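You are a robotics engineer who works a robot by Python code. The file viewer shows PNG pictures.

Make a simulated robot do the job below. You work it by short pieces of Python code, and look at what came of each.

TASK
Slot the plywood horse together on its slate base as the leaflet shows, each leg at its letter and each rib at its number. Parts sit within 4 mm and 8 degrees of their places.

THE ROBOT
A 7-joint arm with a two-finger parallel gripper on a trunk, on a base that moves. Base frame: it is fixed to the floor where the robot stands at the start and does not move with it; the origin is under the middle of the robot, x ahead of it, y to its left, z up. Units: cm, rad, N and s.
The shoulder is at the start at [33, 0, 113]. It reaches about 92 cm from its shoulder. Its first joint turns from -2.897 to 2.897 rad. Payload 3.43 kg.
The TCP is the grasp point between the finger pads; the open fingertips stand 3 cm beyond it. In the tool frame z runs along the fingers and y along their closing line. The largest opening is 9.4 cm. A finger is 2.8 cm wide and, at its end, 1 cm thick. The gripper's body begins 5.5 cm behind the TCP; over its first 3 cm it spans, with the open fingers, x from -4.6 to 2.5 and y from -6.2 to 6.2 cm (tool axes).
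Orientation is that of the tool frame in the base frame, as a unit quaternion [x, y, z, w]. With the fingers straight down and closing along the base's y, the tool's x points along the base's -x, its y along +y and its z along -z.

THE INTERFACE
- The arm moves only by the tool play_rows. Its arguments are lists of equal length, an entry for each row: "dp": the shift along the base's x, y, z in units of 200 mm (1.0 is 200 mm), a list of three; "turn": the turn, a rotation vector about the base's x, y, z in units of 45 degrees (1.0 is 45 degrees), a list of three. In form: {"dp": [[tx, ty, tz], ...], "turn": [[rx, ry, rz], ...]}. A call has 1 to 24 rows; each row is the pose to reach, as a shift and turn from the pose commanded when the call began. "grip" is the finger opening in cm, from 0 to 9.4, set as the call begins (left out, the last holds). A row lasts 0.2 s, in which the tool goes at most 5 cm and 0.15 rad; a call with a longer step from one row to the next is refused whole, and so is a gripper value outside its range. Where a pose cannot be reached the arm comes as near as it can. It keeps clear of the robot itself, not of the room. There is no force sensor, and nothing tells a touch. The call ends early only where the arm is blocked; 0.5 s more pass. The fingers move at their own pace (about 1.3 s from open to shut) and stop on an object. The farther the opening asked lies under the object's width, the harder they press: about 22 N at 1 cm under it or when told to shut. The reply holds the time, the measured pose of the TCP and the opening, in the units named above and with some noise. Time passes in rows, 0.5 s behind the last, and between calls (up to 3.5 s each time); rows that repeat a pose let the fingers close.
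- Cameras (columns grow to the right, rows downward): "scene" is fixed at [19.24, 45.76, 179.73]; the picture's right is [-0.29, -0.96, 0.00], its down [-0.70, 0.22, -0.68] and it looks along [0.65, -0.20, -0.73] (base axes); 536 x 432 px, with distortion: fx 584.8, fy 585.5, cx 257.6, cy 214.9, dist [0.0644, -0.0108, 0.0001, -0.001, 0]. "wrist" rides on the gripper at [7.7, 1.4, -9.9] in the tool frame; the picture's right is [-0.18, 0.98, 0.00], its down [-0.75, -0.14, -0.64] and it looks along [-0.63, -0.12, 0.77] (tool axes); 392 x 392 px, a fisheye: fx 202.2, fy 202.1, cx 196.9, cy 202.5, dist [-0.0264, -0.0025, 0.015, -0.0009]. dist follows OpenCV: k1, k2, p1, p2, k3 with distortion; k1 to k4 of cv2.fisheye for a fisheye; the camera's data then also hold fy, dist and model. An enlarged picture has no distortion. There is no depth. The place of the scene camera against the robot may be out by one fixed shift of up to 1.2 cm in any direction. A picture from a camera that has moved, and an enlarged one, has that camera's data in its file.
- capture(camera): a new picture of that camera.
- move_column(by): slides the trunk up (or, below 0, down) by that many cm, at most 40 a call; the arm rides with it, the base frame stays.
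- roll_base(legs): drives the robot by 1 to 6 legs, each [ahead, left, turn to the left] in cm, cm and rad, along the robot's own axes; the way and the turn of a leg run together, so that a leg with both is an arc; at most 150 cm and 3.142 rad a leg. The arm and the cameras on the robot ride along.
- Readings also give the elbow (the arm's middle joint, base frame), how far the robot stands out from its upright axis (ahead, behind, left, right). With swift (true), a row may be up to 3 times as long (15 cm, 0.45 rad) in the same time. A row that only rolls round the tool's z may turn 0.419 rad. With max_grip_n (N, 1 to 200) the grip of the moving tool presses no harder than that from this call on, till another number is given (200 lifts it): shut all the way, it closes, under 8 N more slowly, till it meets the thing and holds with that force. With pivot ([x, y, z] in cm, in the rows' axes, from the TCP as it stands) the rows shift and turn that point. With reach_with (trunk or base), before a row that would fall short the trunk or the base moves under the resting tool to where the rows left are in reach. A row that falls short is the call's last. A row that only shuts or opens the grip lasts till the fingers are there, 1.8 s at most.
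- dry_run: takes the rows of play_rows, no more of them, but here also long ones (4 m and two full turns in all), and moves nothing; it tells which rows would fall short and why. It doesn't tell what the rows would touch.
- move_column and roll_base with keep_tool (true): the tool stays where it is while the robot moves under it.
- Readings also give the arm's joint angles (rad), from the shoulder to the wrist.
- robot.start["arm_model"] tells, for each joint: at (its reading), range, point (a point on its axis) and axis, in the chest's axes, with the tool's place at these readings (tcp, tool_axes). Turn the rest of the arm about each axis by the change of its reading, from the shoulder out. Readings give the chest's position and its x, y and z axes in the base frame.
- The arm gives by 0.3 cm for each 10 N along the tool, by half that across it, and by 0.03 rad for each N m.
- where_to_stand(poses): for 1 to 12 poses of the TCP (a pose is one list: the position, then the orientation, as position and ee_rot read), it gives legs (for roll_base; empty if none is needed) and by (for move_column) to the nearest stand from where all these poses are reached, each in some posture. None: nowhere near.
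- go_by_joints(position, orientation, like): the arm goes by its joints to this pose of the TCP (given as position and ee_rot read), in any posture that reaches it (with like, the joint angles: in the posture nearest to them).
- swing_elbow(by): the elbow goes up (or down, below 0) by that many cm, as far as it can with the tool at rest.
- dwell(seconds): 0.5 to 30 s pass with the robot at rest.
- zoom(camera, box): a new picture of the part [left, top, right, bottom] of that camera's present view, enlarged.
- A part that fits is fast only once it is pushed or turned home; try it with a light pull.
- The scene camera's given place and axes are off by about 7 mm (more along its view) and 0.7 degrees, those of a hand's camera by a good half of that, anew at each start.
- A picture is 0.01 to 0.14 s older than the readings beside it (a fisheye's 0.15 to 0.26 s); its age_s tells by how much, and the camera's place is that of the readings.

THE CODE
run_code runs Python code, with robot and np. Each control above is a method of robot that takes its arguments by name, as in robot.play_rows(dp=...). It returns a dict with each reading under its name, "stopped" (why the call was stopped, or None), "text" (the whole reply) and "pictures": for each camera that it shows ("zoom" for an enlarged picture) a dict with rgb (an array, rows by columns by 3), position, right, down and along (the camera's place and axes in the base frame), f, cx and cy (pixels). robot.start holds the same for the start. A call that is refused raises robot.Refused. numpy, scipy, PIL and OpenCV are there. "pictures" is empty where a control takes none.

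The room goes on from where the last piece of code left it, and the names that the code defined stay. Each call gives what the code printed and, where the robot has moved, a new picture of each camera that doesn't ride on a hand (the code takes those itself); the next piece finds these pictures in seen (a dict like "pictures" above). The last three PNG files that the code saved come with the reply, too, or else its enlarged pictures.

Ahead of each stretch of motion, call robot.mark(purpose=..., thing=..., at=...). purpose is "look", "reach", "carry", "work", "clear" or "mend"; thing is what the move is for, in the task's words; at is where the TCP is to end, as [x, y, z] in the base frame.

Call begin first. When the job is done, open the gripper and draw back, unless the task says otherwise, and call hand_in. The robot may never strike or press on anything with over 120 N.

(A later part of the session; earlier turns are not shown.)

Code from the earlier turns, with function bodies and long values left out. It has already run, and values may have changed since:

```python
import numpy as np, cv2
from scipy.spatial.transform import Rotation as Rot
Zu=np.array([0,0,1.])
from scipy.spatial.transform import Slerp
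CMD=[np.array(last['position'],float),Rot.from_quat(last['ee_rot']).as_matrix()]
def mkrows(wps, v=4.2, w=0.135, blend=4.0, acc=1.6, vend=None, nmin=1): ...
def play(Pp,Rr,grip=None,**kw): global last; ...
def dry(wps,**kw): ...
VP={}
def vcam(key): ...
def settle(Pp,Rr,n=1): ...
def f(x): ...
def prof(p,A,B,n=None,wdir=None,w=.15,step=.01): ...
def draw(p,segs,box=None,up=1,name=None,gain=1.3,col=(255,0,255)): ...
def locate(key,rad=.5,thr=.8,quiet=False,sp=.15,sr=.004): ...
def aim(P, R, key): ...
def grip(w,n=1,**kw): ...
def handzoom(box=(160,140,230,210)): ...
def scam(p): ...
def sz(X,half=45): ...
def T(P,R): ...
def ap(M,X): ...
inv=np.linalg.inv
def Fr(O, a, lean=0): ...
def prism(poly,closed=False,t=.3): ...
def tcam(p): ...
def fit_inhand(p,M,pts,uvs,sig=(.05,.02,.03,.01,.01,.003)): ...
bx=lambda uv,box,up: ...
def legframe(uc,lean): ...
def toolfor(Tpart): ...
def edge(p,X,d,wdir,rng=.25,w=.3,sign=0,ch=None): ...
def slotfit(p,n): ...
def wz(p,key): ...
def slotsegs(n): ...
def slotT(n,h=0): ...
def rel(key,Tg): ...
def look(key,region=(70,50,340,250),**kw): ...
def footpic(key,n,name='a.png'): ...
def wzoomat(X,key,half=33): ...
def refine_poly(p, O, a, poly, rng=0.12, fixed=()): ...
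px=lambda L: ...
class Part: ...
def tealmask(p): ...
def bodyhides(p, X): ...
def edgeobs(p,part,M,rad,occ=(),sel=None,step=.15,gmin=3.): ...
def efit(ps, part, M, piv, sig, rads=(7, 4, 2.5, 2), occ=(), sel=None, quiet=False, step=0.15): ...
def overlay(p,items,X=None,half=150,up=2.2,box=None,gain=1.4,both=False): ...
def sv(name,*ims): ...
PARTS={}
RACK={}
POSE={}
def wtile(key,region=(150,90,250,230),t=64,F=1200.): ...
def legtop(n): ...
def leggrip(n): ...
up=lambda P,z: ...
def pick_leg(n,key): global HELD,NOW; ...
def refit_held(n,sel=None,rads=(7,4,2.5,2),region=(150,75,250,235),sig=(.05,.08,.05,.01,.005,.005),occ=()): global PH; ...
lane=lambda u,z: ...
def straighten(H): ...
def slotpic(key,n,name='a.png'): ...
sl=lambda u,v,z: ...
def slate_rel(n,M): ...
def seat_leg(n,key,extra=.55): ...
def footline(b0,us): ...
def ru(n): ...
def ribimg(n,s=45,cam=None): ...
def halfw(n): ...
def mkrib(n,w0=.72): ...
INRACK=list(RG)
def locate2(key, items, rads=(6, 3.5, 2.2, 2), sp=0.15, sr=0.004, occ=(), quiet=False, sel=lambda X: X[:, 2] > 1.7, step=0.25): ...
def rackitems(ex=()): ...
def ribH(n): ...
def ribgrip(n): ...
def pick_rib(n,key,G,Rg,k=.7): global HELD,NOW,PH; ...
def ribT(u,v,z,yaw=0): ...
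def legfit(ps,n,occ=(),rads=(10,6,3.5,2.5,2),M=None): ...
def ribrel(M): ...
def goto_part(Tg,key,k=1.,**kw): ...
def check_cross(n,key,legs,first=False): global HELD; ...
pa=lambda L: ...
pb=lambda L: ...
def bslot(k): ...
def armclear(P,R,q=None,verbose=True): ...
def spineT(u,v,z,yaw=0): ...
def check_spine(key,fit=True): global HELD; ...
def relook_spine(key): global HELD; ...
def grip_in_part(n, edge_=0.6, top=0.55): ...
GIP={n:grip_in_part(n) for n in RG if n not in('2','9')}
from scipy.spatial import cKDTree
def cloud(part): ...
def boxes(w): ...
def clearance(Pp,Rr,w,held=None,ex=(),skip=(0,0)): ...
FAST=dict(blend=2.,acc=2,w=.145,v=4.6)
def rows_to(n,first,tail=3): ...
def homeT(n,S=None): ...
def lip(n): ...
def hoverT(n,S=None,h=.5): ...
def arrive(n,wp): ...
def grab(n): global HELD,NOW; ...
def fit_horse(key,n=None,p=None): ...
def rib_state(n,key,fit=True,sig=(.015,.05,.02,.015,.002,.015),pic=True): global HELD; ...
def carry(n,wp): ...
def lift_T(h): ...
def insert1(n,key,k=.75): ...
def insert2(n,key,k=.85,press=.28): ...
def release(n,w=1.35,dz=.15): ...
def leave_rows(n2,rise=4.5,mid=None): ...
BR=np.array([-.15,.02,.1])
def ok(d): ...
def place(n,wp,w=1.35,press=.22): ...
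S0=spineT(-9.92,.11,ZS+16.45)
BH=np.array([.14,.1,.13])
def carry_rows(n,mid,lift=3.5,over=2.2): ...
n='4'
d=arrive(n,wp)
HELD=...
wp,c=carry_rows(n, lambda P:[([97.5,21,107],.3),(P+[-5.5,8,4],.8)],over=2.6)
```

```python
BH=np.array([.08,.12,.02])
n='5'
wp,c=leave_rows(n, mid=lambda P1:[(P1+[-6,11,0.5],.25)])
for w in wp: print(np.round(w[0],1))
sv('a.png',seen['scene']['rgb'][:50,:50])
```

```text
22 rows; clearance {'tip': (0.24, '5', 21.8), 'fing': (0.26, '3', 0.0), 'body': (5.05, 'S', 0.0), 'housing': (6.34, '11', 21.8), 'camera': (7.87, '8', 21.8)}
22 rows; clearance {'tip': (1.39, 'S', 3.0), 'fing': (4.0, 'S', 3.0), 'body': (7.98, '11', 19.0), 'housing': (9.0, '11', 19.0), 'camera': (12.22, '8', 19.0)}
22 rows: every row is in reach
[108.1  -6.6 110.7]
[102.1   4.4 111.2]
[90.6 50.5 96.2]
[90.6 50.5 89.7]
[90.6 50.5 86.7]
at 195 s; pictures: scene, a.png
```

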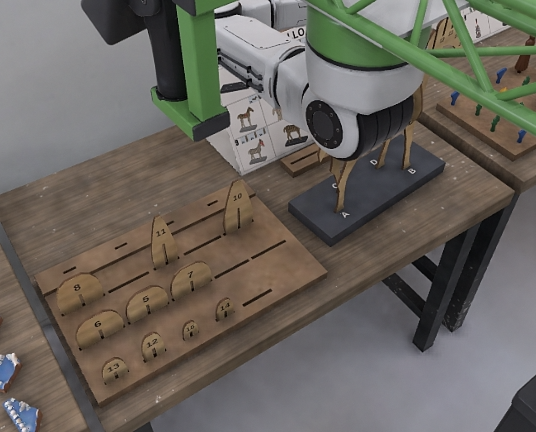

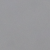

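```python
wp,c=leave_rows(n, rise=5.0, mid=lambda P1:[(P1+[-6,11,0.5],.25)])
d=arrive(n,wp)
if ok(d):
    grab(n); HELD=straighten(HELD); wp,c=carry_rows(n, lambda P:[([92.5,39,103.5],.15),(P+[-6.5,10,4.2],.8)],over=2.6)
```

```text
22 rows; clearance {'tip': (0.24, '5', 21.8), 'fing': (0.26, '3', 0.0), 'body': (5.05, 'S', 0.0), 'housing': (6.34, '11', 21.8), 'camera': (7.88, '8', 21.8)}
22 rows; clearance {'tip': (1.78, 'S', 3.3), 'fing': (4.46, 'S', 3.0), 'body': (8.03, '11', 19.0), 'housing': (9.06, '11', 19.0), 'camera': (12.3, '8', 19.0)}
22 rows: every row is in reach
t 199.6 pos [90.4  50.52 86.69] err [-0.168  0.01   0.017] rot err [ 0.  0. -2.] w 1.4 q [-1.66  1.35  2.15  1.71 -1.23 -1.04  1.41] elb [ 62.  50. 125.] chest 134.74 
few marks ['rib8']
p5 617 edge pts med 0.25 1 marks; pos [90.401 50.529 86.793] vs reading [ 0.025 -0.032  0.094] [-1.3 -0.1 -0.5] vs cmd [-0.167  0.019  0.12 ] [-1.3  0.2 -1.2] sd [0.003 0.004 0.006]
fit 5 125 pts med 0.04 px d [ 0.018  0.004 -0.011] [-0.7 -1.3  2.9] sd [0.014 0.016 0.026] [1.4 1.6 2. ]
fingers vs plan (along, across, up) [-0.009 -0.022  0.034] [ 0.1  0.2 -4. ]
t 200.6 pos [90.43 50.52 86.64] err [-0.138  0.01  -0.033] rot err [ 0.  0. -2.] w 0.51 q [-1.66  1.35  2.15  1.71 -1.23 -1.04  1.41] elb [ 62.  50. 124.] chest 134.73 
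few marks ['rib8']
g5 543 edge pts med 0.25 1 marks; pos [90.408 50.571 86.69 ] vs reading [-0.048  0.047  0.032] [-0.7 -0.6  0.2] vs cmd [-0.16   0.061  0.017] [ 0.1 -0.4 -0.6] sd [0.003 0.004 0.006]
fit 5 81 pts med 0.24 px d [ 0.005  0.019 -0.01 ] [-7.1 -1.2 -4.4] sd [0.017 0.015 0.025] [2.  1.9 9.2]
TCP in rib [-2.073 -0.016  9.947] plan [-2.02   0.    10.006]
21 rows; clearance {'tip': (2.56, '6', 0.0), 'fing': (3.76, '6', 0.0), 'body': (6.51, '11', 0.0), 'housing': (6.24, '11', 0.0), 'camera': (7.59, '8', 0.0), 'held': (0.04, '7', 3.1)}
21 rows; clearance {'tip': (4.47, '6', 2.0), 'fing': (6.27, '6', 2.0), 'body': (7.04, '11', 2.3), 'housing': (7.71, '11', 2.0), 'camera': (10.79, '8', 2.0), 'held': (0.01, '7', 4.0)}
21 rows: every row is in reach
at 201 s; pictures: scene, a.png
```

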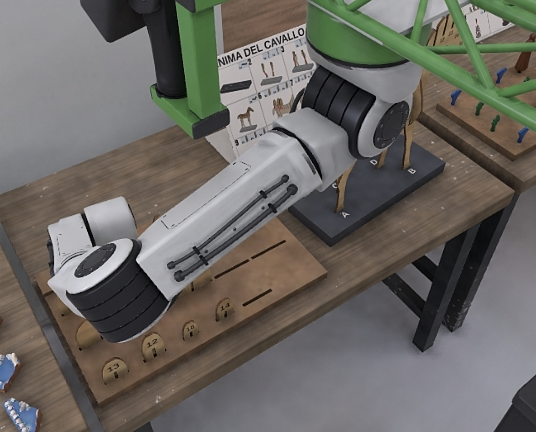

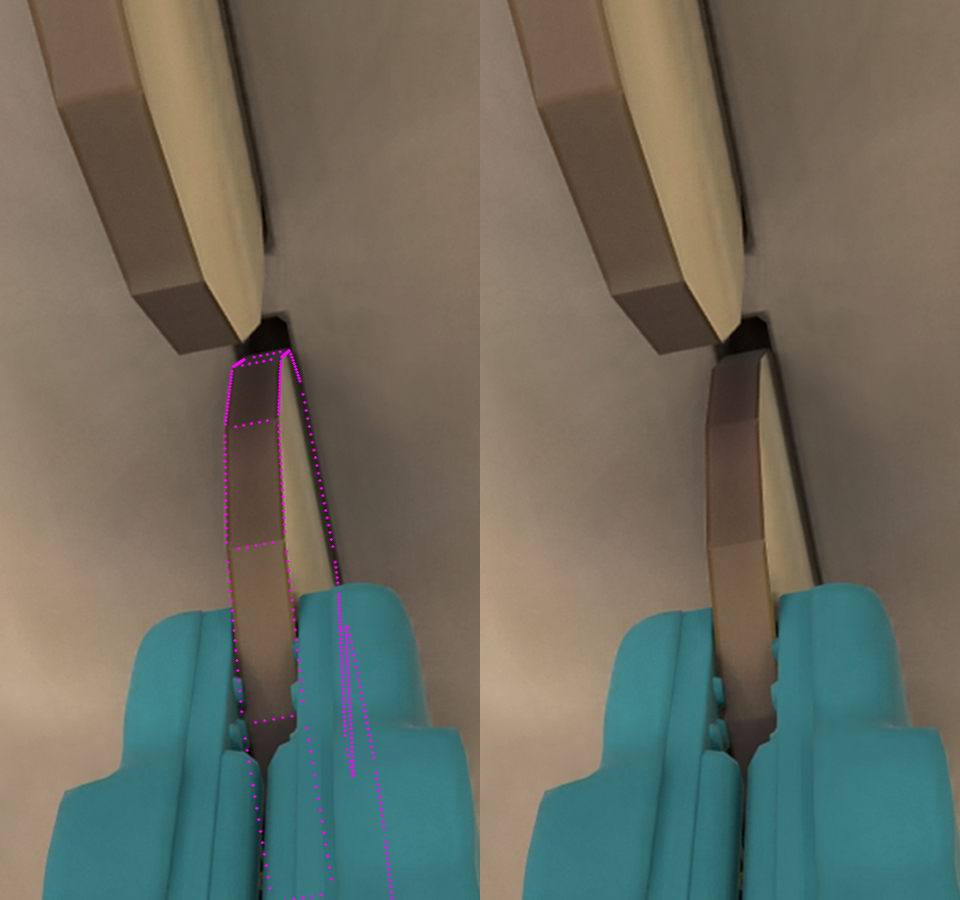

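```python
C0=CMD[0].copy()
wp,c=carry_rows(n, lambda P:[(C0+[0,0,10.5],0.0),([94,34,106],.25),(P+[-6.5,10,4.2],.8)],over=2.6)
sv('a.png',seen['scene']['rgb'][:50,:50])
```

```text
22 rows; clearance {'tip': (2.56, '6', 0.0), 'fing': (3.76, '6', 0.0), 'body': (6.51, '11', 0.0), 'housing': (6.24, '11', 0.0), 'camera': (7.59, '8', 0.0), 'held': (0.88, '7', 0.3)}
22 rows; clearance {'tip': (4.18, '6', 2.0), 'fing': (6.08, '6', 2.0), 'body': (7.4, '11', 2.0), 'housing': (7.96, '11', 2.0), 'camera': (10.81, '8', 2.0), 'held': (1.14, '7', 2.0)}
22 rows: every row is in reach
at 201 s; pictures: scene, a.png
```

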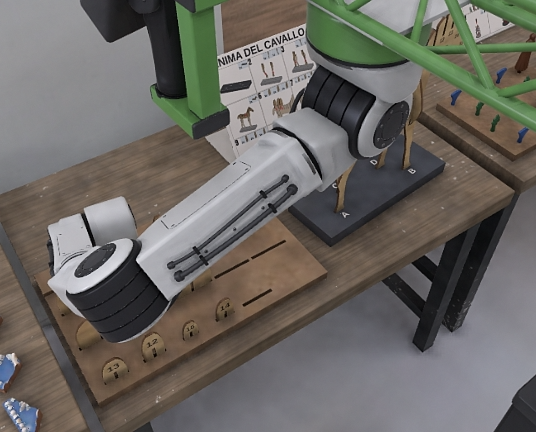

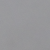

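```python
def prof(wp,w=.6,held=None):
    Pp,Rr=mkrows(wp,**FAST)
    st=[(k,ap(POSE[k],cloud(PARTS[k]))) for k in POSE]+[(k,ap(RACK[k],cloud(PARTS[k]))) for k in INRACK]
    X=np.vstack([x for k,x in st]); nm=np.concatenate([[k]*len(x) for k,x in st]); tr=cKDTree(X); out=[]
    Pp=np.vstack([CMD[0],Pp]); Rr=np.concatenate([CMD[1][None],Rr]); sl_=Slerp(np.arange(len(Pp)),Rot.from_matrix(Rr))
    for i in range(len(Pp)-1):
        bh=(99,''); bg=(99,'')
        for f in (.33,.67,1):
            P=Pp[i]*(1-f)+Pp[i+1]*f; R=sl_(i+f).as_matrix()
            if held:
                d,j=tr.query(ap(T(P,R)@HELD,PARTS[held].samples(.5)[0])); k=d.argmin(); bh=min(bh,(round(float(d[k]),1),str(nm[j[k]])))
            Y=(X-P)@R
            for b,(lo,hi) in boxes(w).items():
                d=np.linalg.norm(np.maximum(np.maximum(lo-Y,Y-hi),0),axis=1); j=d.argmin(); bg=min(bg,(round(float(d[j]),1),b[:3]+':'+str(nm[j])))
        out.append(f"{i+1}:"+(f"{bh[0]}({bh[1]})/" if held else '')+f"{bg[0]}({bg[1]})")
    print(' '.join(out))
prof(wp,held=n)
sv('a.png',seen['scene']['rgb'][:50,:50])
```

```text
1:0.9(7)/2.7(tip:6) 2:0.9(7)/3.5(tip:6) 3:1.4(7)/4.7(tip:6) 4:2.2(7)/7.4(tip:6) 5:2.8(7)/9.8(tip:11) 6:3.4(7)/9.4(tip:11) 7:5.5(7)/9.9(tip:11) 8:7.5(7)/11.7(tip:11) 9:9.8(10)/14.3(tip:11) 10:9.5(10)/16.2(tip:10) 11:9.8(10)/16.3(tip:10) 12:9.7(S)/14.5(tip:S) 13:6.8(S)/12.3(tip:S) 14:4.7(S)/10.8(tip:S) 15:3.4(S)/10.5(tip:S) 16:3.6(S)/10.6(tip:1) 17:3.5(S)/10.5(tip:2) 18:2.9(S)/9.8(tip:S) 19:3.0(3)/9.7(tip:3) 20:2.6(S)/9.3(tip:3) 21:1.8(S)/8.5(tip:4) 22:0.8(S)/7.3(tip:4)
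at 201 s; pictures: a.png
```

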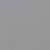

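```python
print(place('5',wp))
```

```text
t 205.5 pos [108.88  -9.04 116.11] err [-0.183  0.006  0.156] rot err [ 1. -4.  3.] w 0.51 q [ 0.03  1.59  1.54  1.87 -1.6  -1.6  -1.94] elb [111.  24. 136.] chest 134.53 
spine at [[-9.905, 0.144, 21.434], [8.295, 0.098, 21.434]] [ 0.4 -0.  -2.5]
fit 5 126 pts med 0.25 px d [ 0.006  0.024 -0.001] [-6.5  0.5  2.4] sd [0.011 0.008 0.018] [0.7 1.2 2. ]
rib 5 vs home: foot (b,-a,up) [ 0.045  0.081 10.226] middle [ 0.034  0.106 10.226] rot [-5.2 -2.3  7.9] | seen-cmd [0.07  0.212 0.18 ]
t 208.0 pos [109.1   -9.17 109.31] err [-0.006 -0.061 -0.   ] rot err [-3.  0.  3.] w 0.51 q [ 0.04  1.51  1.64  1.85 -1.5  -1.52 -1.92] elb [111.  24. 131.] chest 134.3 
spine at [[-9.807, 0.215, 21.431], [8.393, 0.135, 21.451]] [ 0.4 -1.1 -4.4]
fit 5 125 pts med 0.22 px d [ 0.006 -0.003 -0.   ] [0.5 0.4 0.2] sd [0.011 0.008 0.018] [0.7 1.3 1.9]
rib 5 vs home: foot (b,-a,up) [ 0.001 -0.017  3.438] middle [ 0.021 -0.02   3.438] rot [0.7 4.1 0.8] | seen-cmd [0.181 0.093 0.054]
t 209.7 pos [109.02  -9.09 105.92] err [-0.067  0.     0.268] rot err [-1.  1.  1.] w 0.51 q [ 0.04  1.46  1.7   1.83 -1.43 -1.48 -1.91] elb [111.  24. 130.] chest 134.62 
spine at [[-9.954, 0.201, 21.431], [8.246, 0.129, 21.452]] [ 1.8 -1.2 -4. ]
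fit 5 125 pts med 0.23 px d [ 0.019 -0.005 -0.004] [ 0.8  2.2 -0.3] sd [0.02  0.009 0.034] [0.8 2.2 1.8]
rib 5 vs home: foot (b,-a,up) [-0.004  0.003  0.013] middle [0.017 0.003 0.013] rot [ 0.   4.5 -0.2] | seen-cmd [0.101 0.225 0.29 ]
t 210.6 pos [108.95  -9.15 105.89] err [-0.137 -0.06   0.088] rot err [-0. -3.  1.] w 1.39 q [ 0.04  1.46  1.7   1.83 -1.43 -1.48 -1.92] elb [111.  24. 130.] chest 134.6 
True
at 211 s; pictures: scene, a.png
```

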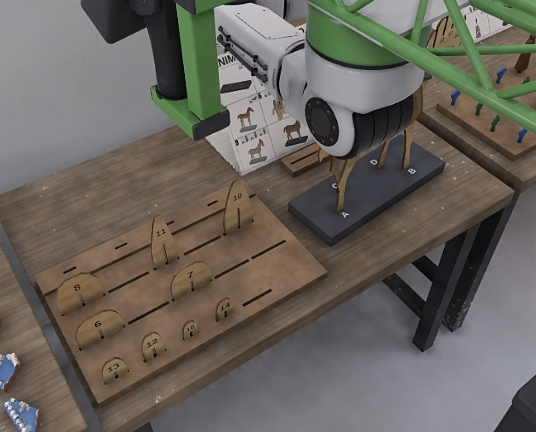

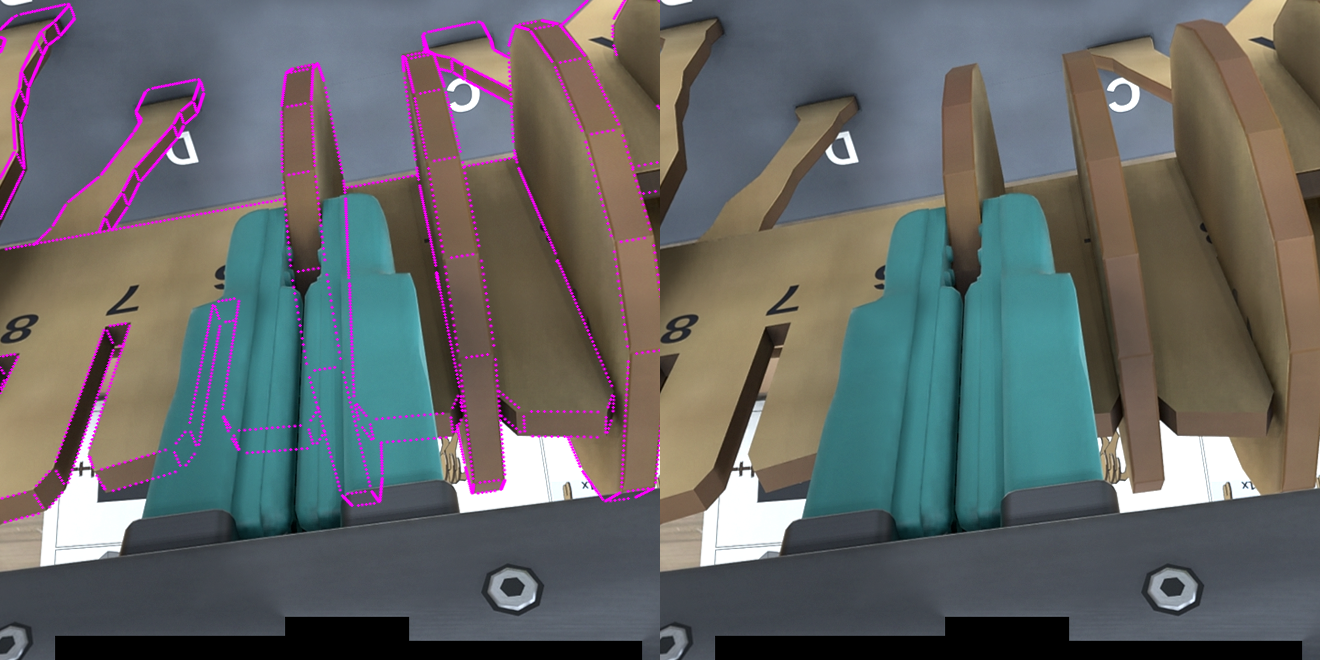

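```python
n='6'
wp,c=leave_rows(n, rise=5.3, mid=lambda P1:[(P1+[-6,12,0.8],.22)]); prof(wp,1.35)
sv('a.png',seen['scene']['rgb'][:50,:50])
```

```text
25 rows; clearance {'tip': (0.19, '5', 0.0), 'fing': (0.17, '5', 0.0), 'body': (4.95, 'S', 0.0), 'housing': (6.59, '9', 0.0), 'camera': (7.87, '3', 0.0)}
25 rows; clearance {'tip': (1.93, '3', 3.7), 'fing': (4.61, 'S', 4.0), 'body': (9.16, 'S', 3.0), 'housing': (10.46, 'S', 3.0), 'camera': (12.69, '3', 3.0)}
25 rows: every row is in reach
1:0.2(tip:5) 2:0.2(tip:5) 3:1.5(tip:4) 4:1.9(tip:3) 5:2.0(tip:S) 6:2.3(tip:2) 7:3.6(tip:1) 8:4.6(tip:S) 9:6.7(tip:S) 10:10.0(tip:S) 11:12.7(tip:10) 12:12.7(tip:10) 13:13.0(tip:11) 14:10.4(tip:11) 15:9.0(tip:11) 16:8.8(tip:11) 17:9.5(tip:11) 18:9.4(tip:6) 19:7.9(tip:6) 20:6.7(tip:6) 21:4.8(tip:6) 22:2.5(tip:6) 23:0.4(tip:6) 24:0.2(tip:6) 25:0.2(fin:6)
at 211 s; pictures: scene, a.png
```

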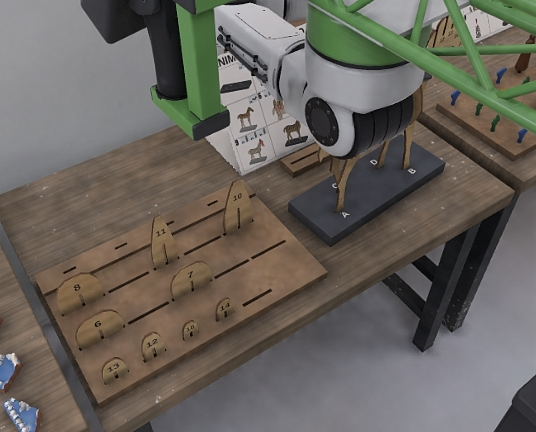

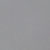

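```python
FAST=dict(blend=2.0,acc=2.4,w=.145,v=4.9)
def quick(wp): return [(w[0],w[1],4.9 if w[2]>4.5 else w[2]) for w in wp]
wp=quick(wp); print(len(mkrows(wp,**FAST)[0])); prof(wp,1.35)
sv('a.png',seen['scene']['rgb'][:50,:50])
```

```text
24
1:0.2(tip:5) 2:0.2(tip:5) 3:1.5(tip:4) 4:1.9(tip:S) 5:2.1(tip:2) 6:2.6(tip:2) 7:4.1(tip:1) 8:5.2(tip:S) 9:7.8(tip:S) 10:11.6(tip:S) 11:12.7(tip:10) 12:12.9(tip:10) 13:11.3(tip:11) 14:9.2(tip:11) 15:8.8(tip:11) 16:9.2(tip:11) 17:9.7(tip:6) 18:8.0(tip:6) 19:6.8(tip:6) 20:4.9(tip:6) 21:2.6(tip:6) 22:0.5(tip:6) 23:0.2(tip:6) 24:0.2(fin:6)
at 211 s; pictures: a.png
```

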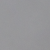

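```python
def go(wps,grip=None,play_kw={},hold=0,**kw):
    Pp,Rr=mkrows(wps,**kw)
    if len(Pp)<=24: hold=min(hold,24-len(Pp))
    if hold: Pp,Rr=settle(Pp,Rr,hold)
    return play(Pp,Rr,grip,**play_kw)
d=arrive(n,wp)
if ok(d):
    grab(n); HELD=straighten(HELD); C0=CMD[0].copy()
    wp,c=carry_rows(n, lambda P:[(C0+[0.5,-3,7],0.0),([92,38,104.5],.25),(P+[-7,11,4.4],.8)],over=2.6); wp=quick(wp); prof(wp,held=n)
```

```text
t 216.3 pos [87.7  60.03 86.55] err [ 0.042 -0.241 -0.024] rot err [-4.  1. -1.] w 1.39 q [-1.7   1.32  2.05  1.43 -1.36 -1.08  1.78] elb [ 61.  49. 123.] chest 134.47 
few marks ['rib8']
p6 410 edge pts med 0.25 1 marks; pos [87.516 60.207 86.856] vs reading [-0.095  0.098  0.259] [-1.9 -0.8 -0.7] vs cmd [-0.142 -0.064  0.281] [-5.7  0.5 -1.1] sd [0.006 0.009 0.006]
fit 6 131 pts med 0.02 px d [-0.008 -0.    -0.005] [-1.6 -0.8  2.5] sd [0.014 0.016 0.027] [1.4 1.8 1.9]
fingers vs plan (along, across, up) [ 0.099 -0.028  0.188] [-0.5 -4.6 -3.7]
t 217.2 pos [87.58 60.27 86.46] err [-0.078 -0.001 -0.114] rot err [ 0. -3. -2.] w 0.48 q [-1.7   1.32  2.05  1.43 -1.36 -1.07  1.78] elb [ 61.  49. 123.] chest 134.47 
few marks ['rib8']
g6 335 edge pts med 0.24 1 marks; pos [87.567 60.202 86.555] vs reading [-0.073 -0.058  0.052] [-1.4  2.   0.2] vs cmd [-0.091 -0.069 -0.02 ] [-0.7 -1.  -1. ] sd [0.013 0.008 0.007]
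fit 6 91 pts med 0.20 px d [0.014 0.06  0.003] [-10.8  -1.4  -3.9] sd [0.017 0.013 0.025] [1.9 1.9 7.6]
TCP in rib [-1.917 -0.029  9.792] plan [-2.02   0.     9.908]
23 rows; clearance {'tip': (7.11, 'S', 22.8), 'fing': (7.26, '8', 0.0), 'body': (5.93, '8', 0.0), 'housing': (8.14, '8', 0.0), 'camera': (8.19, '8', 0.0), 'held': (0.9, 'S', 22.8)}
23 rows; clearance {'tip': (7.82, '8', 2.0), 'fing': (7.67, '8', 2.0), 'body': (9.0, '8', 2.0), 'housing': (11.58, '8', 2.0), 'camera': (11.21, '8', 2.0), 'held': (3.04, 'S', 20.7)}
23 rows: every row is in reach
1:8.8(8)/6.4(bod:8) 2:8.8(8)/7.4(fin:8) 3:8.7(13)/7.9(tip:8) 4:6.1(7)/8.8(tip:8) 5:3.9(7)/10.4(tip:12) 6:3.5(7)/10.7(tip:11) 7:4.5(7)/10.6(tip:11) 8:6.8(7)/11.5(tip:11) 9:9.1(7)/13.5(tip:11) 10:9.9(10)/16.3(tip:11) 11:9.9(10)/16.6(tip:10) 12:10.7(S)/15.2(tip:S) 13:7.3(S)/12.5(tip:S) 14:4.7(S)/10.6(tip:S) 15:3.1(S)/10.2(tip:1) 16:3.4(1)/10.1(tip:1) 17:3.4(S)/10.2(tip:2) 18:3.3(S)/9.9(tip:S) 19:3.5(5)/9.9(tip:3) 20:2.7(S)/8.6(tip:9) 21:1.8(S)/7.7(tip:9) 22:0.7(S)/6.9(tip:S)
at 217 s; pictures: scene, a.png
```

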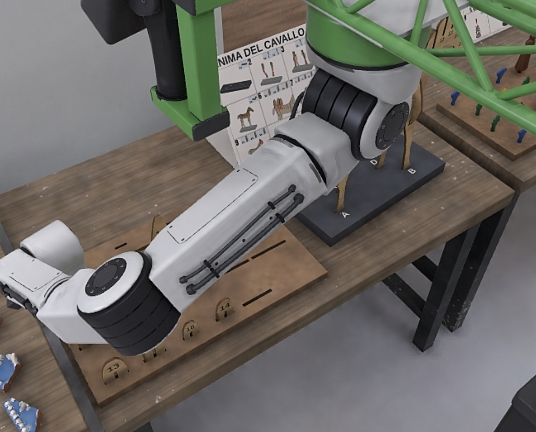

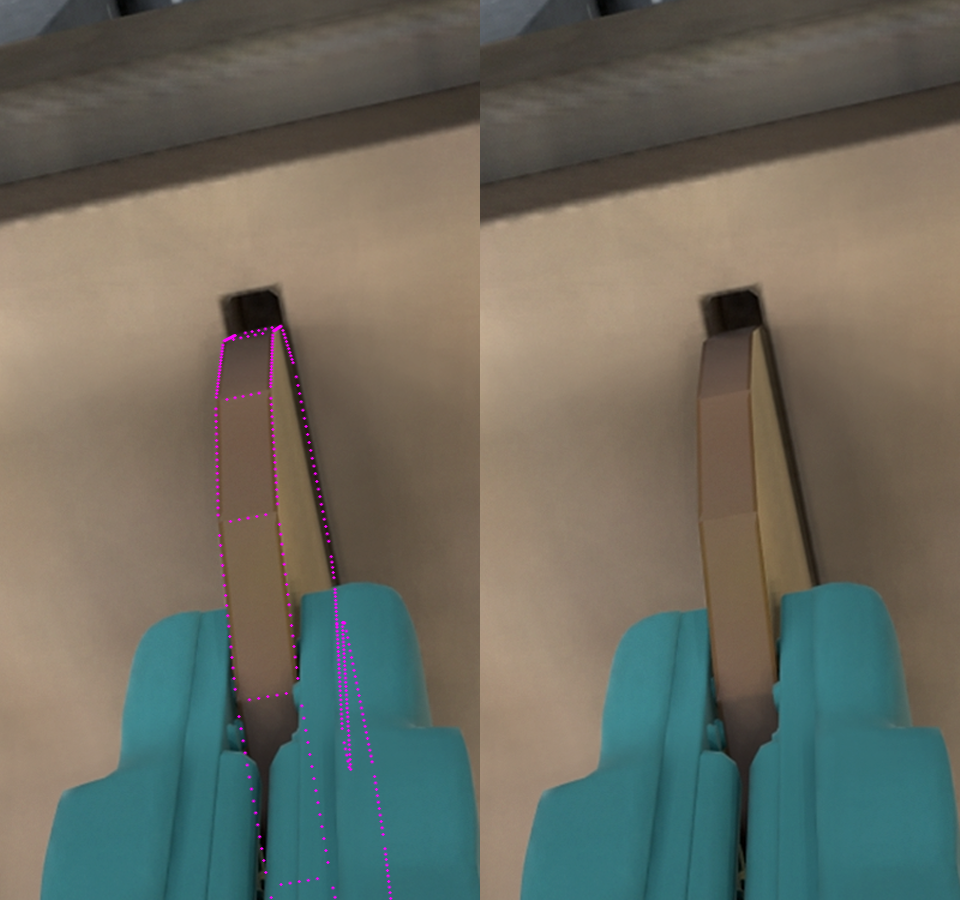

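```python
print(place('6',wp))
```

```text
t 222.1 pos [110.03 -11.37 115.94] err [-0.144  0.032  0.157] rot err [ 2. -1. -5.] w 0.48 q [ 0.1   1.56  1.51  1.78 -1.57 -1.64 -1.91] elb [111.  22. 134.] chest 134.39 
spine at [[-9.911, 0.136, 21.432], [8.289, 0.116, 21.437]] [ 1.3 -0.3 -1.1]
fit 6 133 pts med 0.23 px d [0.008 0.033 0.   ] [-8.7 -0.2  5.2] sd [0.011 0.007 0.019] [0.6 1.3 1.6]
rib 6 vs home: foot (b,-a,up) [ 0.008  0.108 10.058] middle [-0.002  0.125 10.058] rot [-3.5 -2.1  4.1] | seen-cmd [0.015 0.21  0.05 ]
t 224.6 pos [110.2  -11.51 109.12] err [-0.049 -0.041 -0.105] rot err [2. 1. 2.] w 0.48 q [ 0.1   1.46  1.61  1.76 -1.46 -1.56 -1.89] elb [111.  21. 131.] chest 134.48 
spine at [[-9.924, 0.247, 21.433], [8.276, 0.243, 21.45]] [ 1.6 -0.9 -0.3]
fit 6 134 pts med 0.22 px d [ 0.003 -0.002 -0.001] [ 0.5  0.4 -0.2] sd [0.011 0.007 0.018] [0.6 1.3 1.5]
rib 6 vs home: foot (b,-a,up) [0.006 0.02  3.368] middle [0.037 0.017 3.368] rot [0.6 6.6 2.8] | seen-cmd [ 0.175  0.252 -0.057]
t 226.3 pos [110.07 -11.57 105.64] err [-0.149 -0.104  0.024] rot err [-3. -2.  4.] w 0.48 q [ 0.1   1.41  1.65  1.75 -1.4  -1.53 -1.89] elb [111.  21. 128.] chest 134.49 
spine at [[-9.869, 0.165, 21.434], [8.331, 0.138, 21.453]] [ 2.8 -1.  -1.5]
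fit 6 133 pts med 0.12 px d [ 0.017 -0.002 -0.005] [0.4 2.  0.1] sd [0.02  0.007 0.03 ] [0.6 1.9 1.5]
rib 6 vs home: foot (b,-a,up) [-0.003 -0.03   0.032] middle [ 0.004 -0.009  0.032] rot [-4.6  1.4  4. ] | seen-cmd [0.067 0.136 0.211]
t 227.2 pos [110.09 -11.45 105.73] err [-0.129  0.016 -0.036] rot err [-3. -2.  4.] w 1.43 q [ 0.1   1.41  1.65  1.76 -1.4  -1.53 -1.89] elb [111.  22. 129.] chest 134.48 
True
at 227 s; pictures: scene, a.png
```

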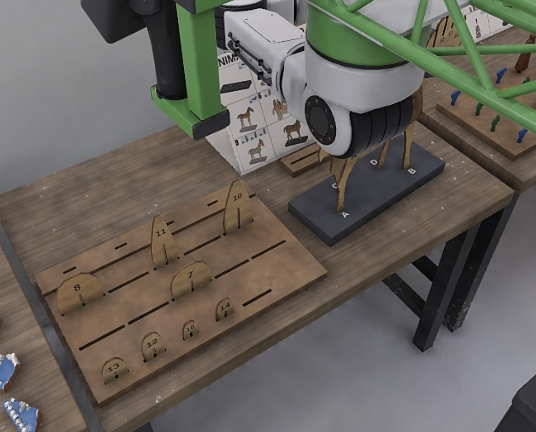

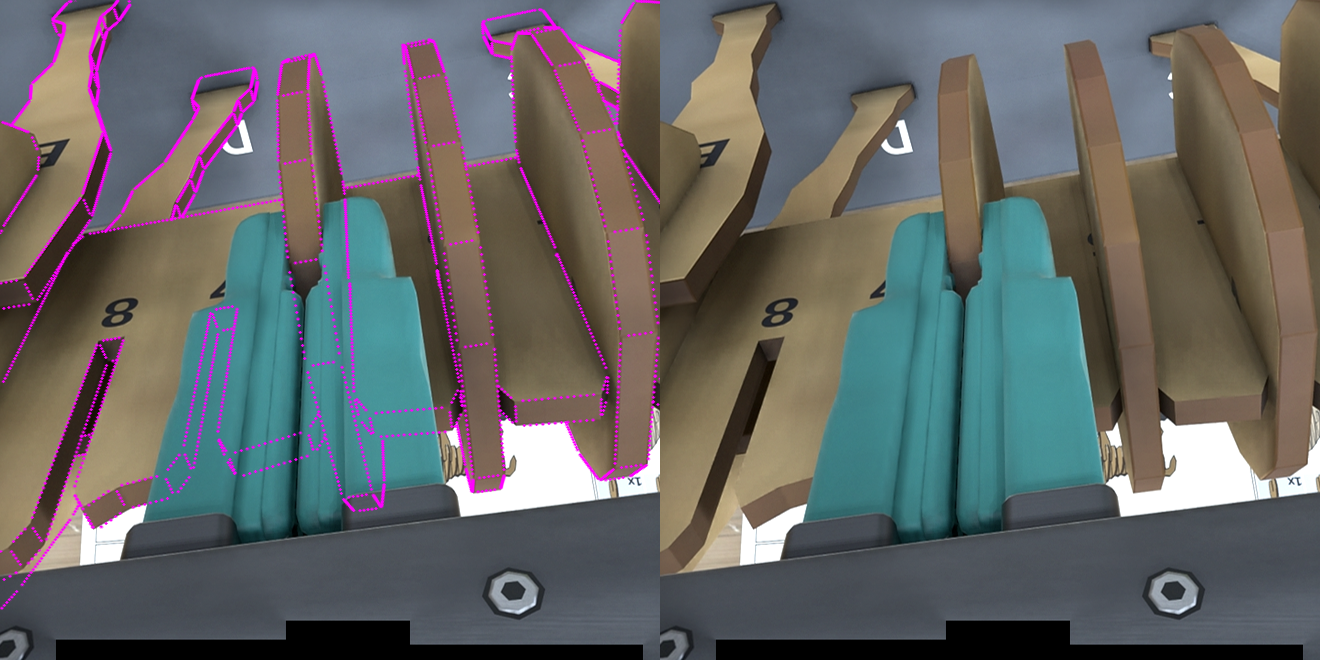

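```python
BH=np.array([.06,.17,.04])
n='7'
wp,c=leave_rows(n, rise=5.3, mid=lambda P1:[(P1+[-6,12,0.8],.25)]); wp=quick(wp); prof(wp,1.35)
def room(n,w=1.35,extra=()):
    M=homeT(n,S0)@GIP[n]; P,R=M[:3,3],M[:3,:3]
    its=[(k,ap(POSE[k],cloud(PARTS[k]))) for k in POSE]+[(k,ap(homeT(k,S0),cloud(PARTS[k]))) for k in extra]
    X=np.vstack([x for k,x in its]); nm=np.concatenate([[k]*len(x) for k,x in its]); Y=(X-P)@R; o={}
    for b,(lo,hi) in boxes(w).items():
        d=np.linalg.norm(np.maximum(np.maximum(lo-Y,Y-hi),0),axis=1); j=d.argmin(); o[b]=(round(float(d[j]),2),str(nm[j]))
    print(n,o)
room('7'); room('8',extra=['7'])
sv('a.png',seen['scene']['rgb'][:50,:50])
```

```text
21 rows; clearance {'tip': (0.24, '7', 20.7), 'fing': (0.21, '6', 0.0), 'body': (3.03, '9', 0.0), 'housing': (4.27, '11', 20.7), 'camera': (5.36, '11', 20.7)}
21 rows; clearance {'tip': (2.03, 'S', 4.7), 'fing': (4.74, 'S', 4.7), 'body': (5.91, '11', 18.0), 'housing': (8.12, '11', 18.0), 'camera': (8.19, '11', 18.0)}
21 rows: every row is in reach
1:0.3(tip:6) 2:0.3(tip:6) 3:1.5(tip:S) 4:2.2(tip:3) 5:2.1(tip:3) 6:2.2(tip:2) 7:2.6(tip:1) 8:3.1(tip:S) 9:5.2(tip:S) 10:8.8(tip:S) 11:10.1(tip:10) 12:10.0(tip:10) 13:10.5(tip:11) 14:8.0(tip:11) 15:7.0(tip:7) 16:5.1(tip:7) 17:2.8(tip:7) 18:0.6(tip:7) 19:0.2(tip:7) 20:0.2(fin:7)
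7 {'tip+': (0.32, 'S'), 'tip-': (0.32, 'S'), 'fing+': (0.58, 'S'), 'fing-': (0.32, 'S'), 'body': (1.8, 'S'), 'housing': (3.16, 'S'), 'camera': (7.14, '9')}
8 {'tip+': (0.34, 'S'), 'tip-': (0.34, 'S'), 'fing+': (1.33, '7'), 'fing-': (0.14, '9'), 'body': (1.26, 'S'), 'housing': (2.68, 'S'), 'camera': (8.5, '9')}
at 227 s; pictures: scene, a.png
```

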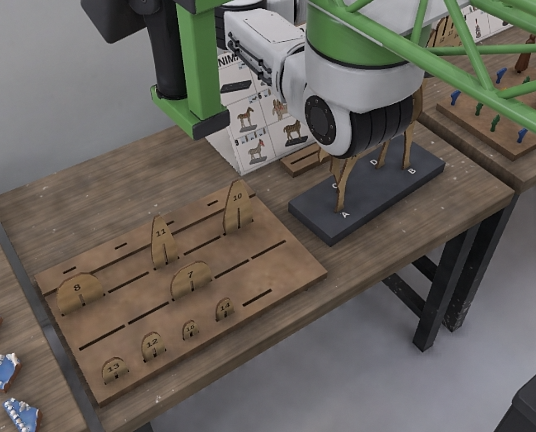

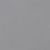

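```python
d=arrive(n,wp)
if ok(d):
    grab(n); HELD=straighten(HELD); C0=CMD[0].copy()
    wp,c=carry_rows(n, lambda P:[([94.5,29,103],.15),(P+[-7.5,12,3.6],.8)],over=2.6); wp=quick(wp); prof(wp,held=n)
```

```text
t 232.1 pos [93.21 40.91 87.07] err [-0.274  0.175 -0.103] rot err [-6. -1.  2.] w 1.43 q [-1.57  1.32  2.17  1.94 -1.08 -1.13  1.06] elb [ 66.  50. 123.] chest 134.45 
few marks ['rib11']
p7 508 edge pts med 0.24 1 marks; pos [93.222 40.859 87.25 ] vs reading [ 0.028 -0.081  0.161] [0.6 0.3 0.9] vs cmd [-0.261  0.124  0.077] [-3.9 -1.2  4.2] sd [0.006 0.004 0.01 ]
fit 7 120 pts med 0.23 px d [-0.052  0.02  -0.015] [ 1.1 -0.3  1.9] sd [0.012 0.017 0.028] [1.4 1.9 2.2]
fingers vs plan (along, across, up) [-0.077 -0.082 -0.006] [-1.1 -3.8  2.3]
t 233.1 pos [93.24 40.93 87.04] err [-0.244  0.195 -0.133] rot err [-7. -2.  2.] w 0.49 q [-1.57  1.32  2.17  1.94 -1.08 -1.13  1.06] elb [ 66.  50. 123.] chest 134.45 
few marks ['rib11']
g7 431 edge pts med 0.24 1 marks; pos [93.285 40.92  87.165] vs reading [ 0.061 -0.036  0.105] [1.6 0.1 0.7] vs cmd [-0.198  0.185 -0.007] [-3.5 -2.8  3.9] sd [0.01  0.005 0.011]
fit 7 80 pts med 0.25 px d [-0.001  0.033 -0.013] [-2.9  0.2 12.4] sd [0.019 0.012 0.028] [2.1 2.3 8.4]
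TCP in rib [-2.135 -0.035 10.427] plan [-2.02   0.    10.506]
20 rows; clearance {'tip': (6.11, 'S', 19.7), 'fing': (7.26, '11', 0.0), 'body': (4.06, '11', 0.0), 'housing': (4.07, '11', 0.0), 'camera': (5.26, '11', 0.0), 'held': (0.93, 'S', 11.9)}
20 rows; clearance {'tip': (7.52, 'S', 18.0), 'fing': (7.34, '11', 2.0), 'body': (4.87, '11', 2.0), 'housing': (6.65, '11', 2.0), 'camera': (6.84, '11', 2.0), 'held': (0.96, 'S', 11.9)}
20 rows: every row is in reach
1:8.8(11)/4.1(bod:11) 2:8.8(11)/4.3(bod:11) 3:8.5(14)/5.5(bod:11) 4:8.1(14)/8.1(bod:11) 5:8.4(14)/10.3(tip:11) 6:9.4(10)/13.2(tip:10) 7:9.2(10)/13.3(tip:10) 8:8.8(S)/14.1(tip:10) 9:5.7(S)/11.3(tip:S) 10:2.8(S)/9.4(tip:S) 11:1.2(S)/8.7(tip:S) 12:0.9(S)/9.0(tip:1) 13:1.8(S)/9.6(tip:2) 14:2.8(S)/10.6(tip:2) 15:3.7(3)/10.9(tip:3) 16:3.6(S)/9.3(tip:S) 17:2.7(S)/7.5(tip:S) 18:1.8(S)/6.6(tip:S) 19:0.7(S)/5.8(tip:9)
at 233 s; pictures: scene, a.png
```

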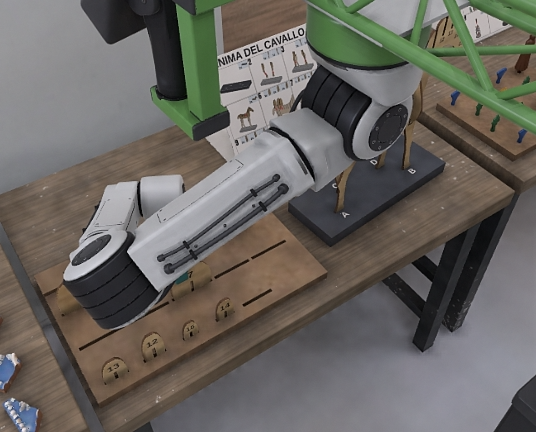

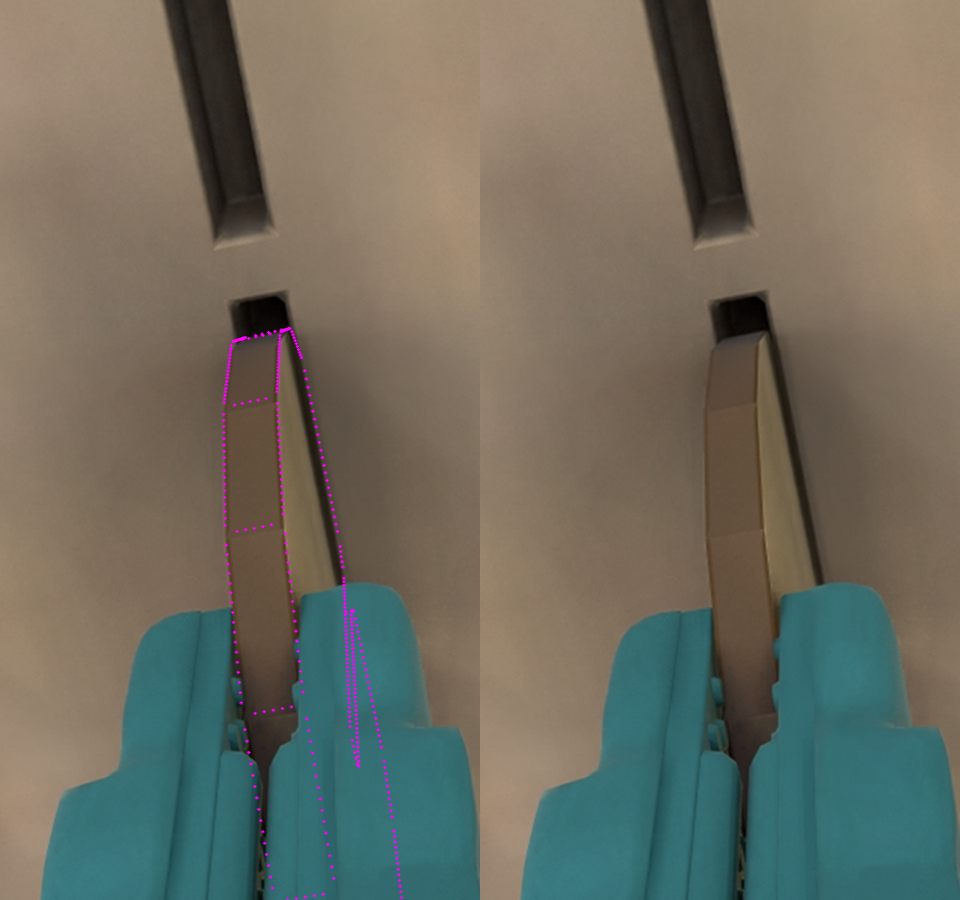

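```python
wp,c=carry_rows(n, lambda P:[([94.5,30,105],.15),(P+[-9.5,17,3.8],.72)],over=2.8); wp=quick(wp); prof(wp,held=n)
Pp,Rr=mkrows(wp,**FAST); c=clearance(Pp,Rr,.6,held=n,skip=(2,3))
if c['held'][0]>2.5: print(place('7',wp))
```

```text
20 rows; clearance {'tip': (6.11, 'S', 19.7), 'fing': (7.26, '11', 0.0), 'body': (4.06, '11', 0.0), 'housing': (4.07, '11', 0.0), 'camera': (5.26, '11', 0.0), 'held': (0.97, 'S', 19.7)}
20 rows; clearance {'tip': (7.53, 'S', 18.0), 'fing': (7.33, '11', 2.0), 'body': (4.95, '11', 2.0), 'housing': (6.78, '11', 2.0), 'camera': (6.94, '11', 2.0), 'held': (2.79, 'S', 18.0)}
20 rows: every row is in reach
1:8.8(11)/4.1(bod:11) 2:8.8(11)/4.3(bod:11) 3:8.7(14)/5.4(bod:11) 4:8.4(14)/8.0(bod:11) 5:8.7(14)/9.7(tip:11) 6:9.8(10)/12.4(tip:11) 7:9.5(10)/14.6(tip:10) 8:9.7(10)/15.2(tip:10) 9:8.5(S)/14.2(tip:S) 10:5.8(S)/12.3(tip:S) 11:4.1(S)/11.3(tip:S) 12:3.5(S)/11.3(tip:S) 13:4.2(1)/11.7(tip:1) 14:3.5(S)/11.2(tip:2) 15:3.4(S)/10.9(tip:S) 16:3.9(S)/10.9(tip:3) 17:3.6(S)/8.8(tip:S) 18:2.7(S)/7.4(tip:S) 19:1.8(S)/6.6(tip:S) 20:0.7(S)/5.8(tip:9)
20 rows; clearance {'tip': (7.82, '11', 2.0), 'fing': (7.32, '11', 2.0), 'body': (4.85, '11', 2.0), 'housing': (6.63, '11', 2.0), 'camera': (6.84, '11', 2.0), 'held': (3.42, 'S', 14.2)}
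t 237.7 pos [110.81 -14.06 117.08] err [-0.149 -0.113  0.071] rot err [ 3.  1. -1.] w 0.49 q [ 0.17  1.61  1.53  1.7  -1.61 -1.62 -1.9 ] elb [112.  19. 136.] chest 134.67 
spine at [[-9.915, 0.137, 21.429], [8.285, 0.136, 21.443]] [ 2.1 -0.7 -0.1]
fit 7 125 pts med 0.24 px d [0.026 0.023 0.008] [-6.3 -2.9  0.1] sd [0.012 0.008 0.019] [0.7 1.3 1.8]
rib 7 vs home: foot (b,-a,up) [ 0.074 -0.004 10.793] middle [ 0.06   0.    10.793] rot [-0.8 -2.8 -0.4] | seen-cmd [0.068 0.168 0.151]
t 240.3 pos [110.9  -13.91 110.03] err [-0.052  0.015 -0.013] rot err [ 2. -2. -3.] w 0.49 q [ 0.17  1.51  1.62  1.7  -1.5  -1.54 -1.89] elb [111.  19. 132.] chest 134.53 
spine at [[-9.973, 0.244, 21.442], [8.227, 0.262, 21.468]] [ 0.5 -1.4  1. ]
fit 7 127 pts med 0.20 px d [0.02  0.002 0.013] [-0.3 -1.1  2.5] sd [0.01  0.008 0.017] [0.7 1.1 1.7]
rib 7 vs home: foot (b,-a,up) [0.034 0.002 3.797] middle [0.012 0.011 3.797] rot [-1.8 -4.4  0.1] | seen-cmd [0.115 0.239 0.13 ]
t 242.0 pos [110.84 -13.93 106.35] err [-0.152 -0.022  0.295] rot err [ 3. -4. -5.] w 0.49 q [ 0.17  1.45  1.66  1.67 -1.44 -1.5  -1.88] elb [111.  19. 130.] chest 134.6 
spine at [[-9.977, 0.182, 21.44], [8.223, 0.174, 21.447]] [ 3.3 -0.4 -0.5]
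fit 7 128 pts med 0.25 px d [ 0.018 -0.007  0.002] [ 1.4  8.1 -4.3] sd [0.02  0.009 0.03 ] [0.9 1.9 2. ]
rib 7 vs home: foot (b,-a,up) [-0.07   0.013  0.029] middle [-0.029  0.005  0.029] rot [ 1.7  8.3 -3.9] | seen-cmd [0.011 0.181 0.354]
t 242.7 pos [110.78 -13.88 106.11] err [-0.212  0.028 -0.095] rot err [-3. -3. -5.] w 1.4 q [ 0.17  1.45  1.66  1.68 -1.44 -1.49 -1.88] elb [111.  19. 130.] chest 134.56 
True
at 243 s; pictures: scene, a.png
```

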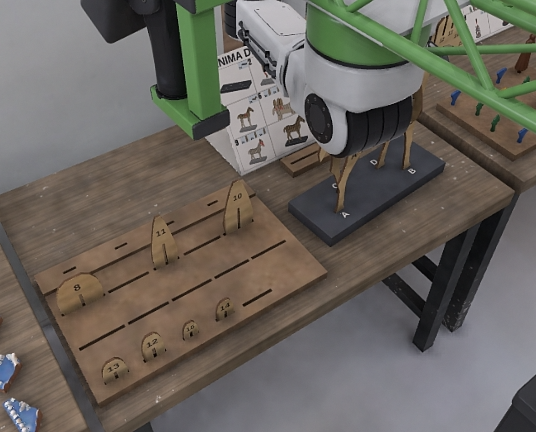

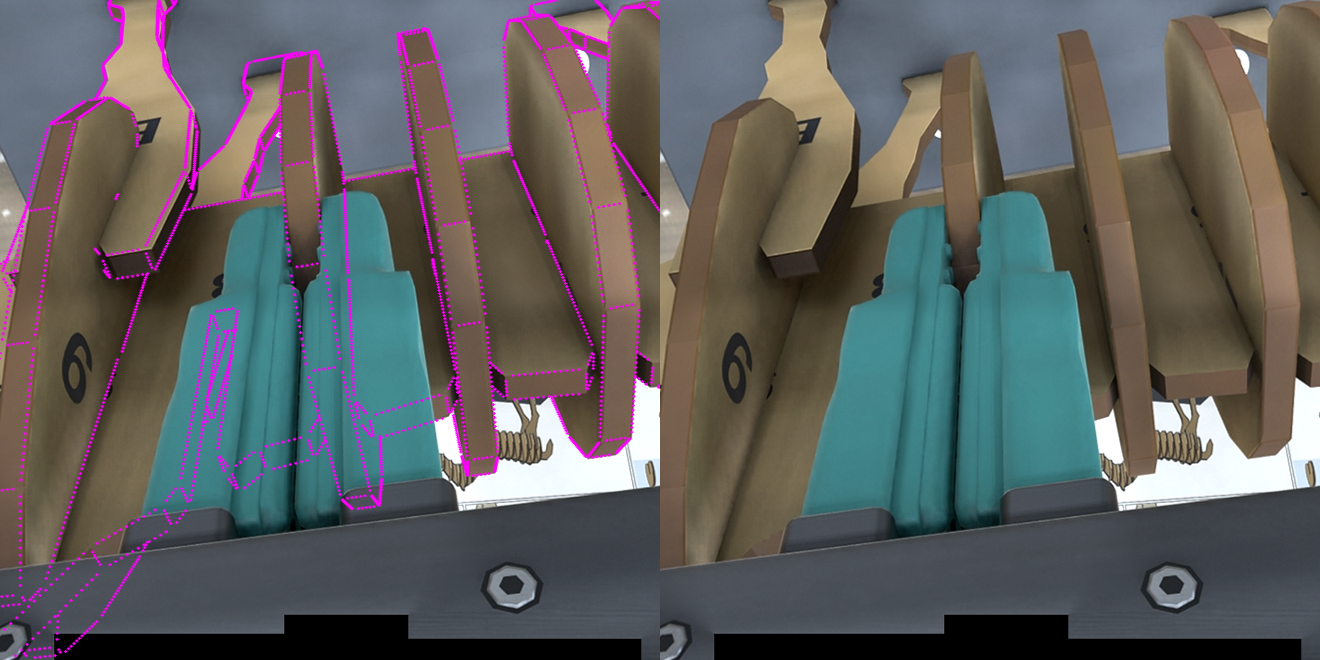

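```python
n='8'
wp,c=leave_rows(n, rise=5.0, mid=lambda P1:[(P1+[-6,13,0.8],.2)]); wp=quick(wp); prof(wp,1.35)
for w in wp: print(np.round(w[0],1))
Tg=RACK[n]@GIP[n]; print(Tg.round(2)); armclear(Tg[:3,3],Tg[:3,:3],q=np.array([-1.7,1.32,2.05,1.43,-1.36,-1.08,1.78]))
sv('a.png',seen['scene']['rgb'][:50,:50])
```

```text
26 rows; clearance {'tip': (0.2, '7', 0.0), 'fing': (0.08, '7', 0.0), 'body': (1.44, 'S', 0.0), 'housing': (2.81, 'S', 0.0), 'camera': (6.97, '9', 0.0)}
26 rows; clearance {'tip': (2.26, 'S', 5.0), 'fing': (4.61, 'S', 3.0), 'body': (5.83, 'S', 3.0), 'housing': (7.24, 'S', 3.0), 'camera': (11.28, 'S', 3.0)}
26 rows: every row is in reach
1:0.2(tip:7) 2:0.3(tip:7) 3:1.3(tip:S) 4:2.7(tip:7) 5:2.3(tip:S) 6:2.3(tip:2) 7:2.6(tip:1) 8:3.0(tip:S) 9:5.0(tip:S) 10:8.2(tip:S) 11:10.7(tip:10) 12:10.5(tip:10) 13:10.2(tip:11) 14:6.9(tip:11) 15:5.5(tip:11) 16:5.5(tip:11) 17:6.8(tip:11) 18:7.8(tip:8) 19:6.5(tip:8) 20:6.1(tip:8) 21:5.1(tip:8) 22:2.8(tip:8) 23:0.6(tip:8) 24:0.2(tip:8) 25:0.2(tip:8)
[111.  -13.9 111.2]
[105.   -0.9 112. ]
[95.6 66.8 96.5]
[96.  65.4 90.3]
[96.4 64.2 87.6]
[[-0.26  0.96  0.12 96.26]
 [ 0.87  0.28 -0.41 64.19]
 [-0.42  0.   -0.91 87.66]
 [ 0.    0.    0.    1.  ]]
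q [-1.37  1.15  1.78  0.72 -1.79 -1.4   2.31] elbow [ 73.  50. 119.] axis distance to horse [44.8 56.2 61.4 63.1]
at 243 s; pictures: scene, a.png
```

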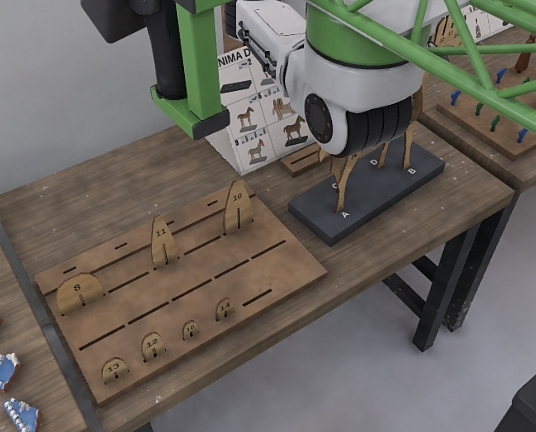

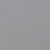

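```python
Rg=Tg[:3,:3]; G=Tg[:3,3]-BR; back=-Rg[:,2]; P1=CMD[0]+4.8*Zu
SL=lambda f,Rg: Slerp([0,1],Rot.from_matrix([CMD[1],Rg]))(f).as_matrix()
wp=[(P1,None,2.5),(P1+[-6,13,1.0],SL(.2,Rg),4.9),(G+6*back+2.6*Zu+[0,-1.2,0],Rg,4.9),(G+3*back,Rg,2.8),(G,Rg,1.7)]
prof(wp,1.35); dry(wp,**FAST)
sv('a.png',seen['scene']['rgb'][:50,:50])
```

```text
1:0.2(tip:7) 2:0.3(tip:7) 3:1.6(tip:S) 4:2.5(tip:3) 5:2.2(tip:S) 6:2.3(tip:2) 7:2.6(tip:S) 8:2.9(tip:S) 9:5.3(tip:S) 10:8.7(tip:S) 11:10.2(tip:10) 12:10.1(tip:10) 13:9.5(tip:11) 14:6.2(tip:11) 15:4.8(tip:11) 16:4.7(tip:11) 17:6.2(tip:11) 18:6.9(tip:8) 19:5.5(tip:8) 20:4.8(tip:8) 21:3.0(tip:8) 22:0.7(tip:8) 23:0.2(tip:8) 24:0.2(tip:8)
24 rows: every row is in reach
at 243 s; pictures: scene, a.png
```

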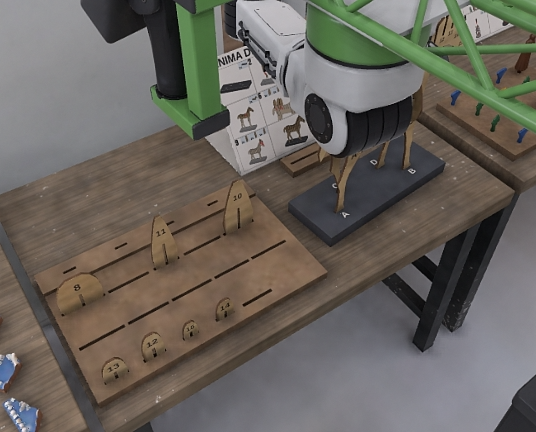

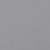

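```python
wp=[(P1,None,2.3),(P1+[-6,13,1.2],SL(.2,Rg),4.9),(G+7*back+2.5*Zu+[0,-1.2,0],Rg,4.9),(G+4*back,Rg,2.8)]
prof(wp,1.35)
def pre(n,wp,s=4.):
    Tg=RACK[n]@GIP[n]; robot.mark(purpose='reach',thing='rib '+n,at=Tg[:3,3].round(1).tolist())
    go(wp,hold=2,**FAST); key='q'+n
    look(key,quiet=True); locate2(key,rackitems())
    pv=vcam(key); M=efit(pv,PARTS[n],RACK[n],(0,0,0),(.08,.05,.04,.006,.002,.006),sel=lambda X:X[:,2]>1.7,rads=(6,4,2.5,2),occ=rackitems([n]))
    RACK[n]=M; E=inv(M)@T(*VP[key]); d=E[:3,3]-(GIP[n]@T([0,0,-s],np.eye(3)))[:3,3]; print('fingers vs plan (along, across, up)',d,(Rot.from_matrix(E[:3,:3]@GIP[n][:3,:3].T).as_rotvec()*1000).round(1))
    sv('a.png',overlay(pv,rackitems(),X=ap(M,[0,0,ribH(n)*.6]),half=330,up=1.0,both=True)); return d
d=pre(n,wp)
```

```text
1:0.2(tip:7) 2:0.3(tip:7) 3:1.5(tip:S) 4:2.7(tip:S) 5:2.4(tip:3) 6:2.5(tip:2) 7:2.8(tip:S) 8:3.2(tip:S) 9:5.6(tip:S) 10:9.0(tip:S) 11:10.6(tip:10) 12:10.6(tip:10) 13:9.4(tip:11) 14:6.4(tip:11) 15:5.4(tip:11) 16:5.4(tip:11) 17:7.3(tip:11) 18:7.2(tip:8) 19:6.1(tip:8) 20:5.5(tip:8) 21:3.4(tip:8) 22:1.5(tip:8)
t 248.4 pos [95.82 65.85 91.31] err [-0.107  0.057  0.122] rot err [1. 1. 5.] w 1.4 q [-1.38  1.22  1.79  0.74 -1.83 -1.44  2.3 ] elb [ 73.  50. 121.] chest 134.59 
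q8 456 edge pts med 0.24 6 marks; pos [95.842 65.783 91.459] vs reading [-0.045 -0.06   0.085] [-0.8 -2.8 -1.2] vs cmd [-0.085 -0.01   0.271] [-0.  -0.4  4.6] sd [0.005 0.011 0.015]
fit 8 220 pts med 0.01 px d [-0.038 -0.001  0.03 ] [-1.5  0.2  1.6] sd [0.031 0.005 0.027] [0.6 1.9 0.8]
fingers vs plan (along, across, up) [0.082 0.041 0.14 ] [ 1.9 -0.3  2.9]
at 248 s; pictures: scene, a.png
```

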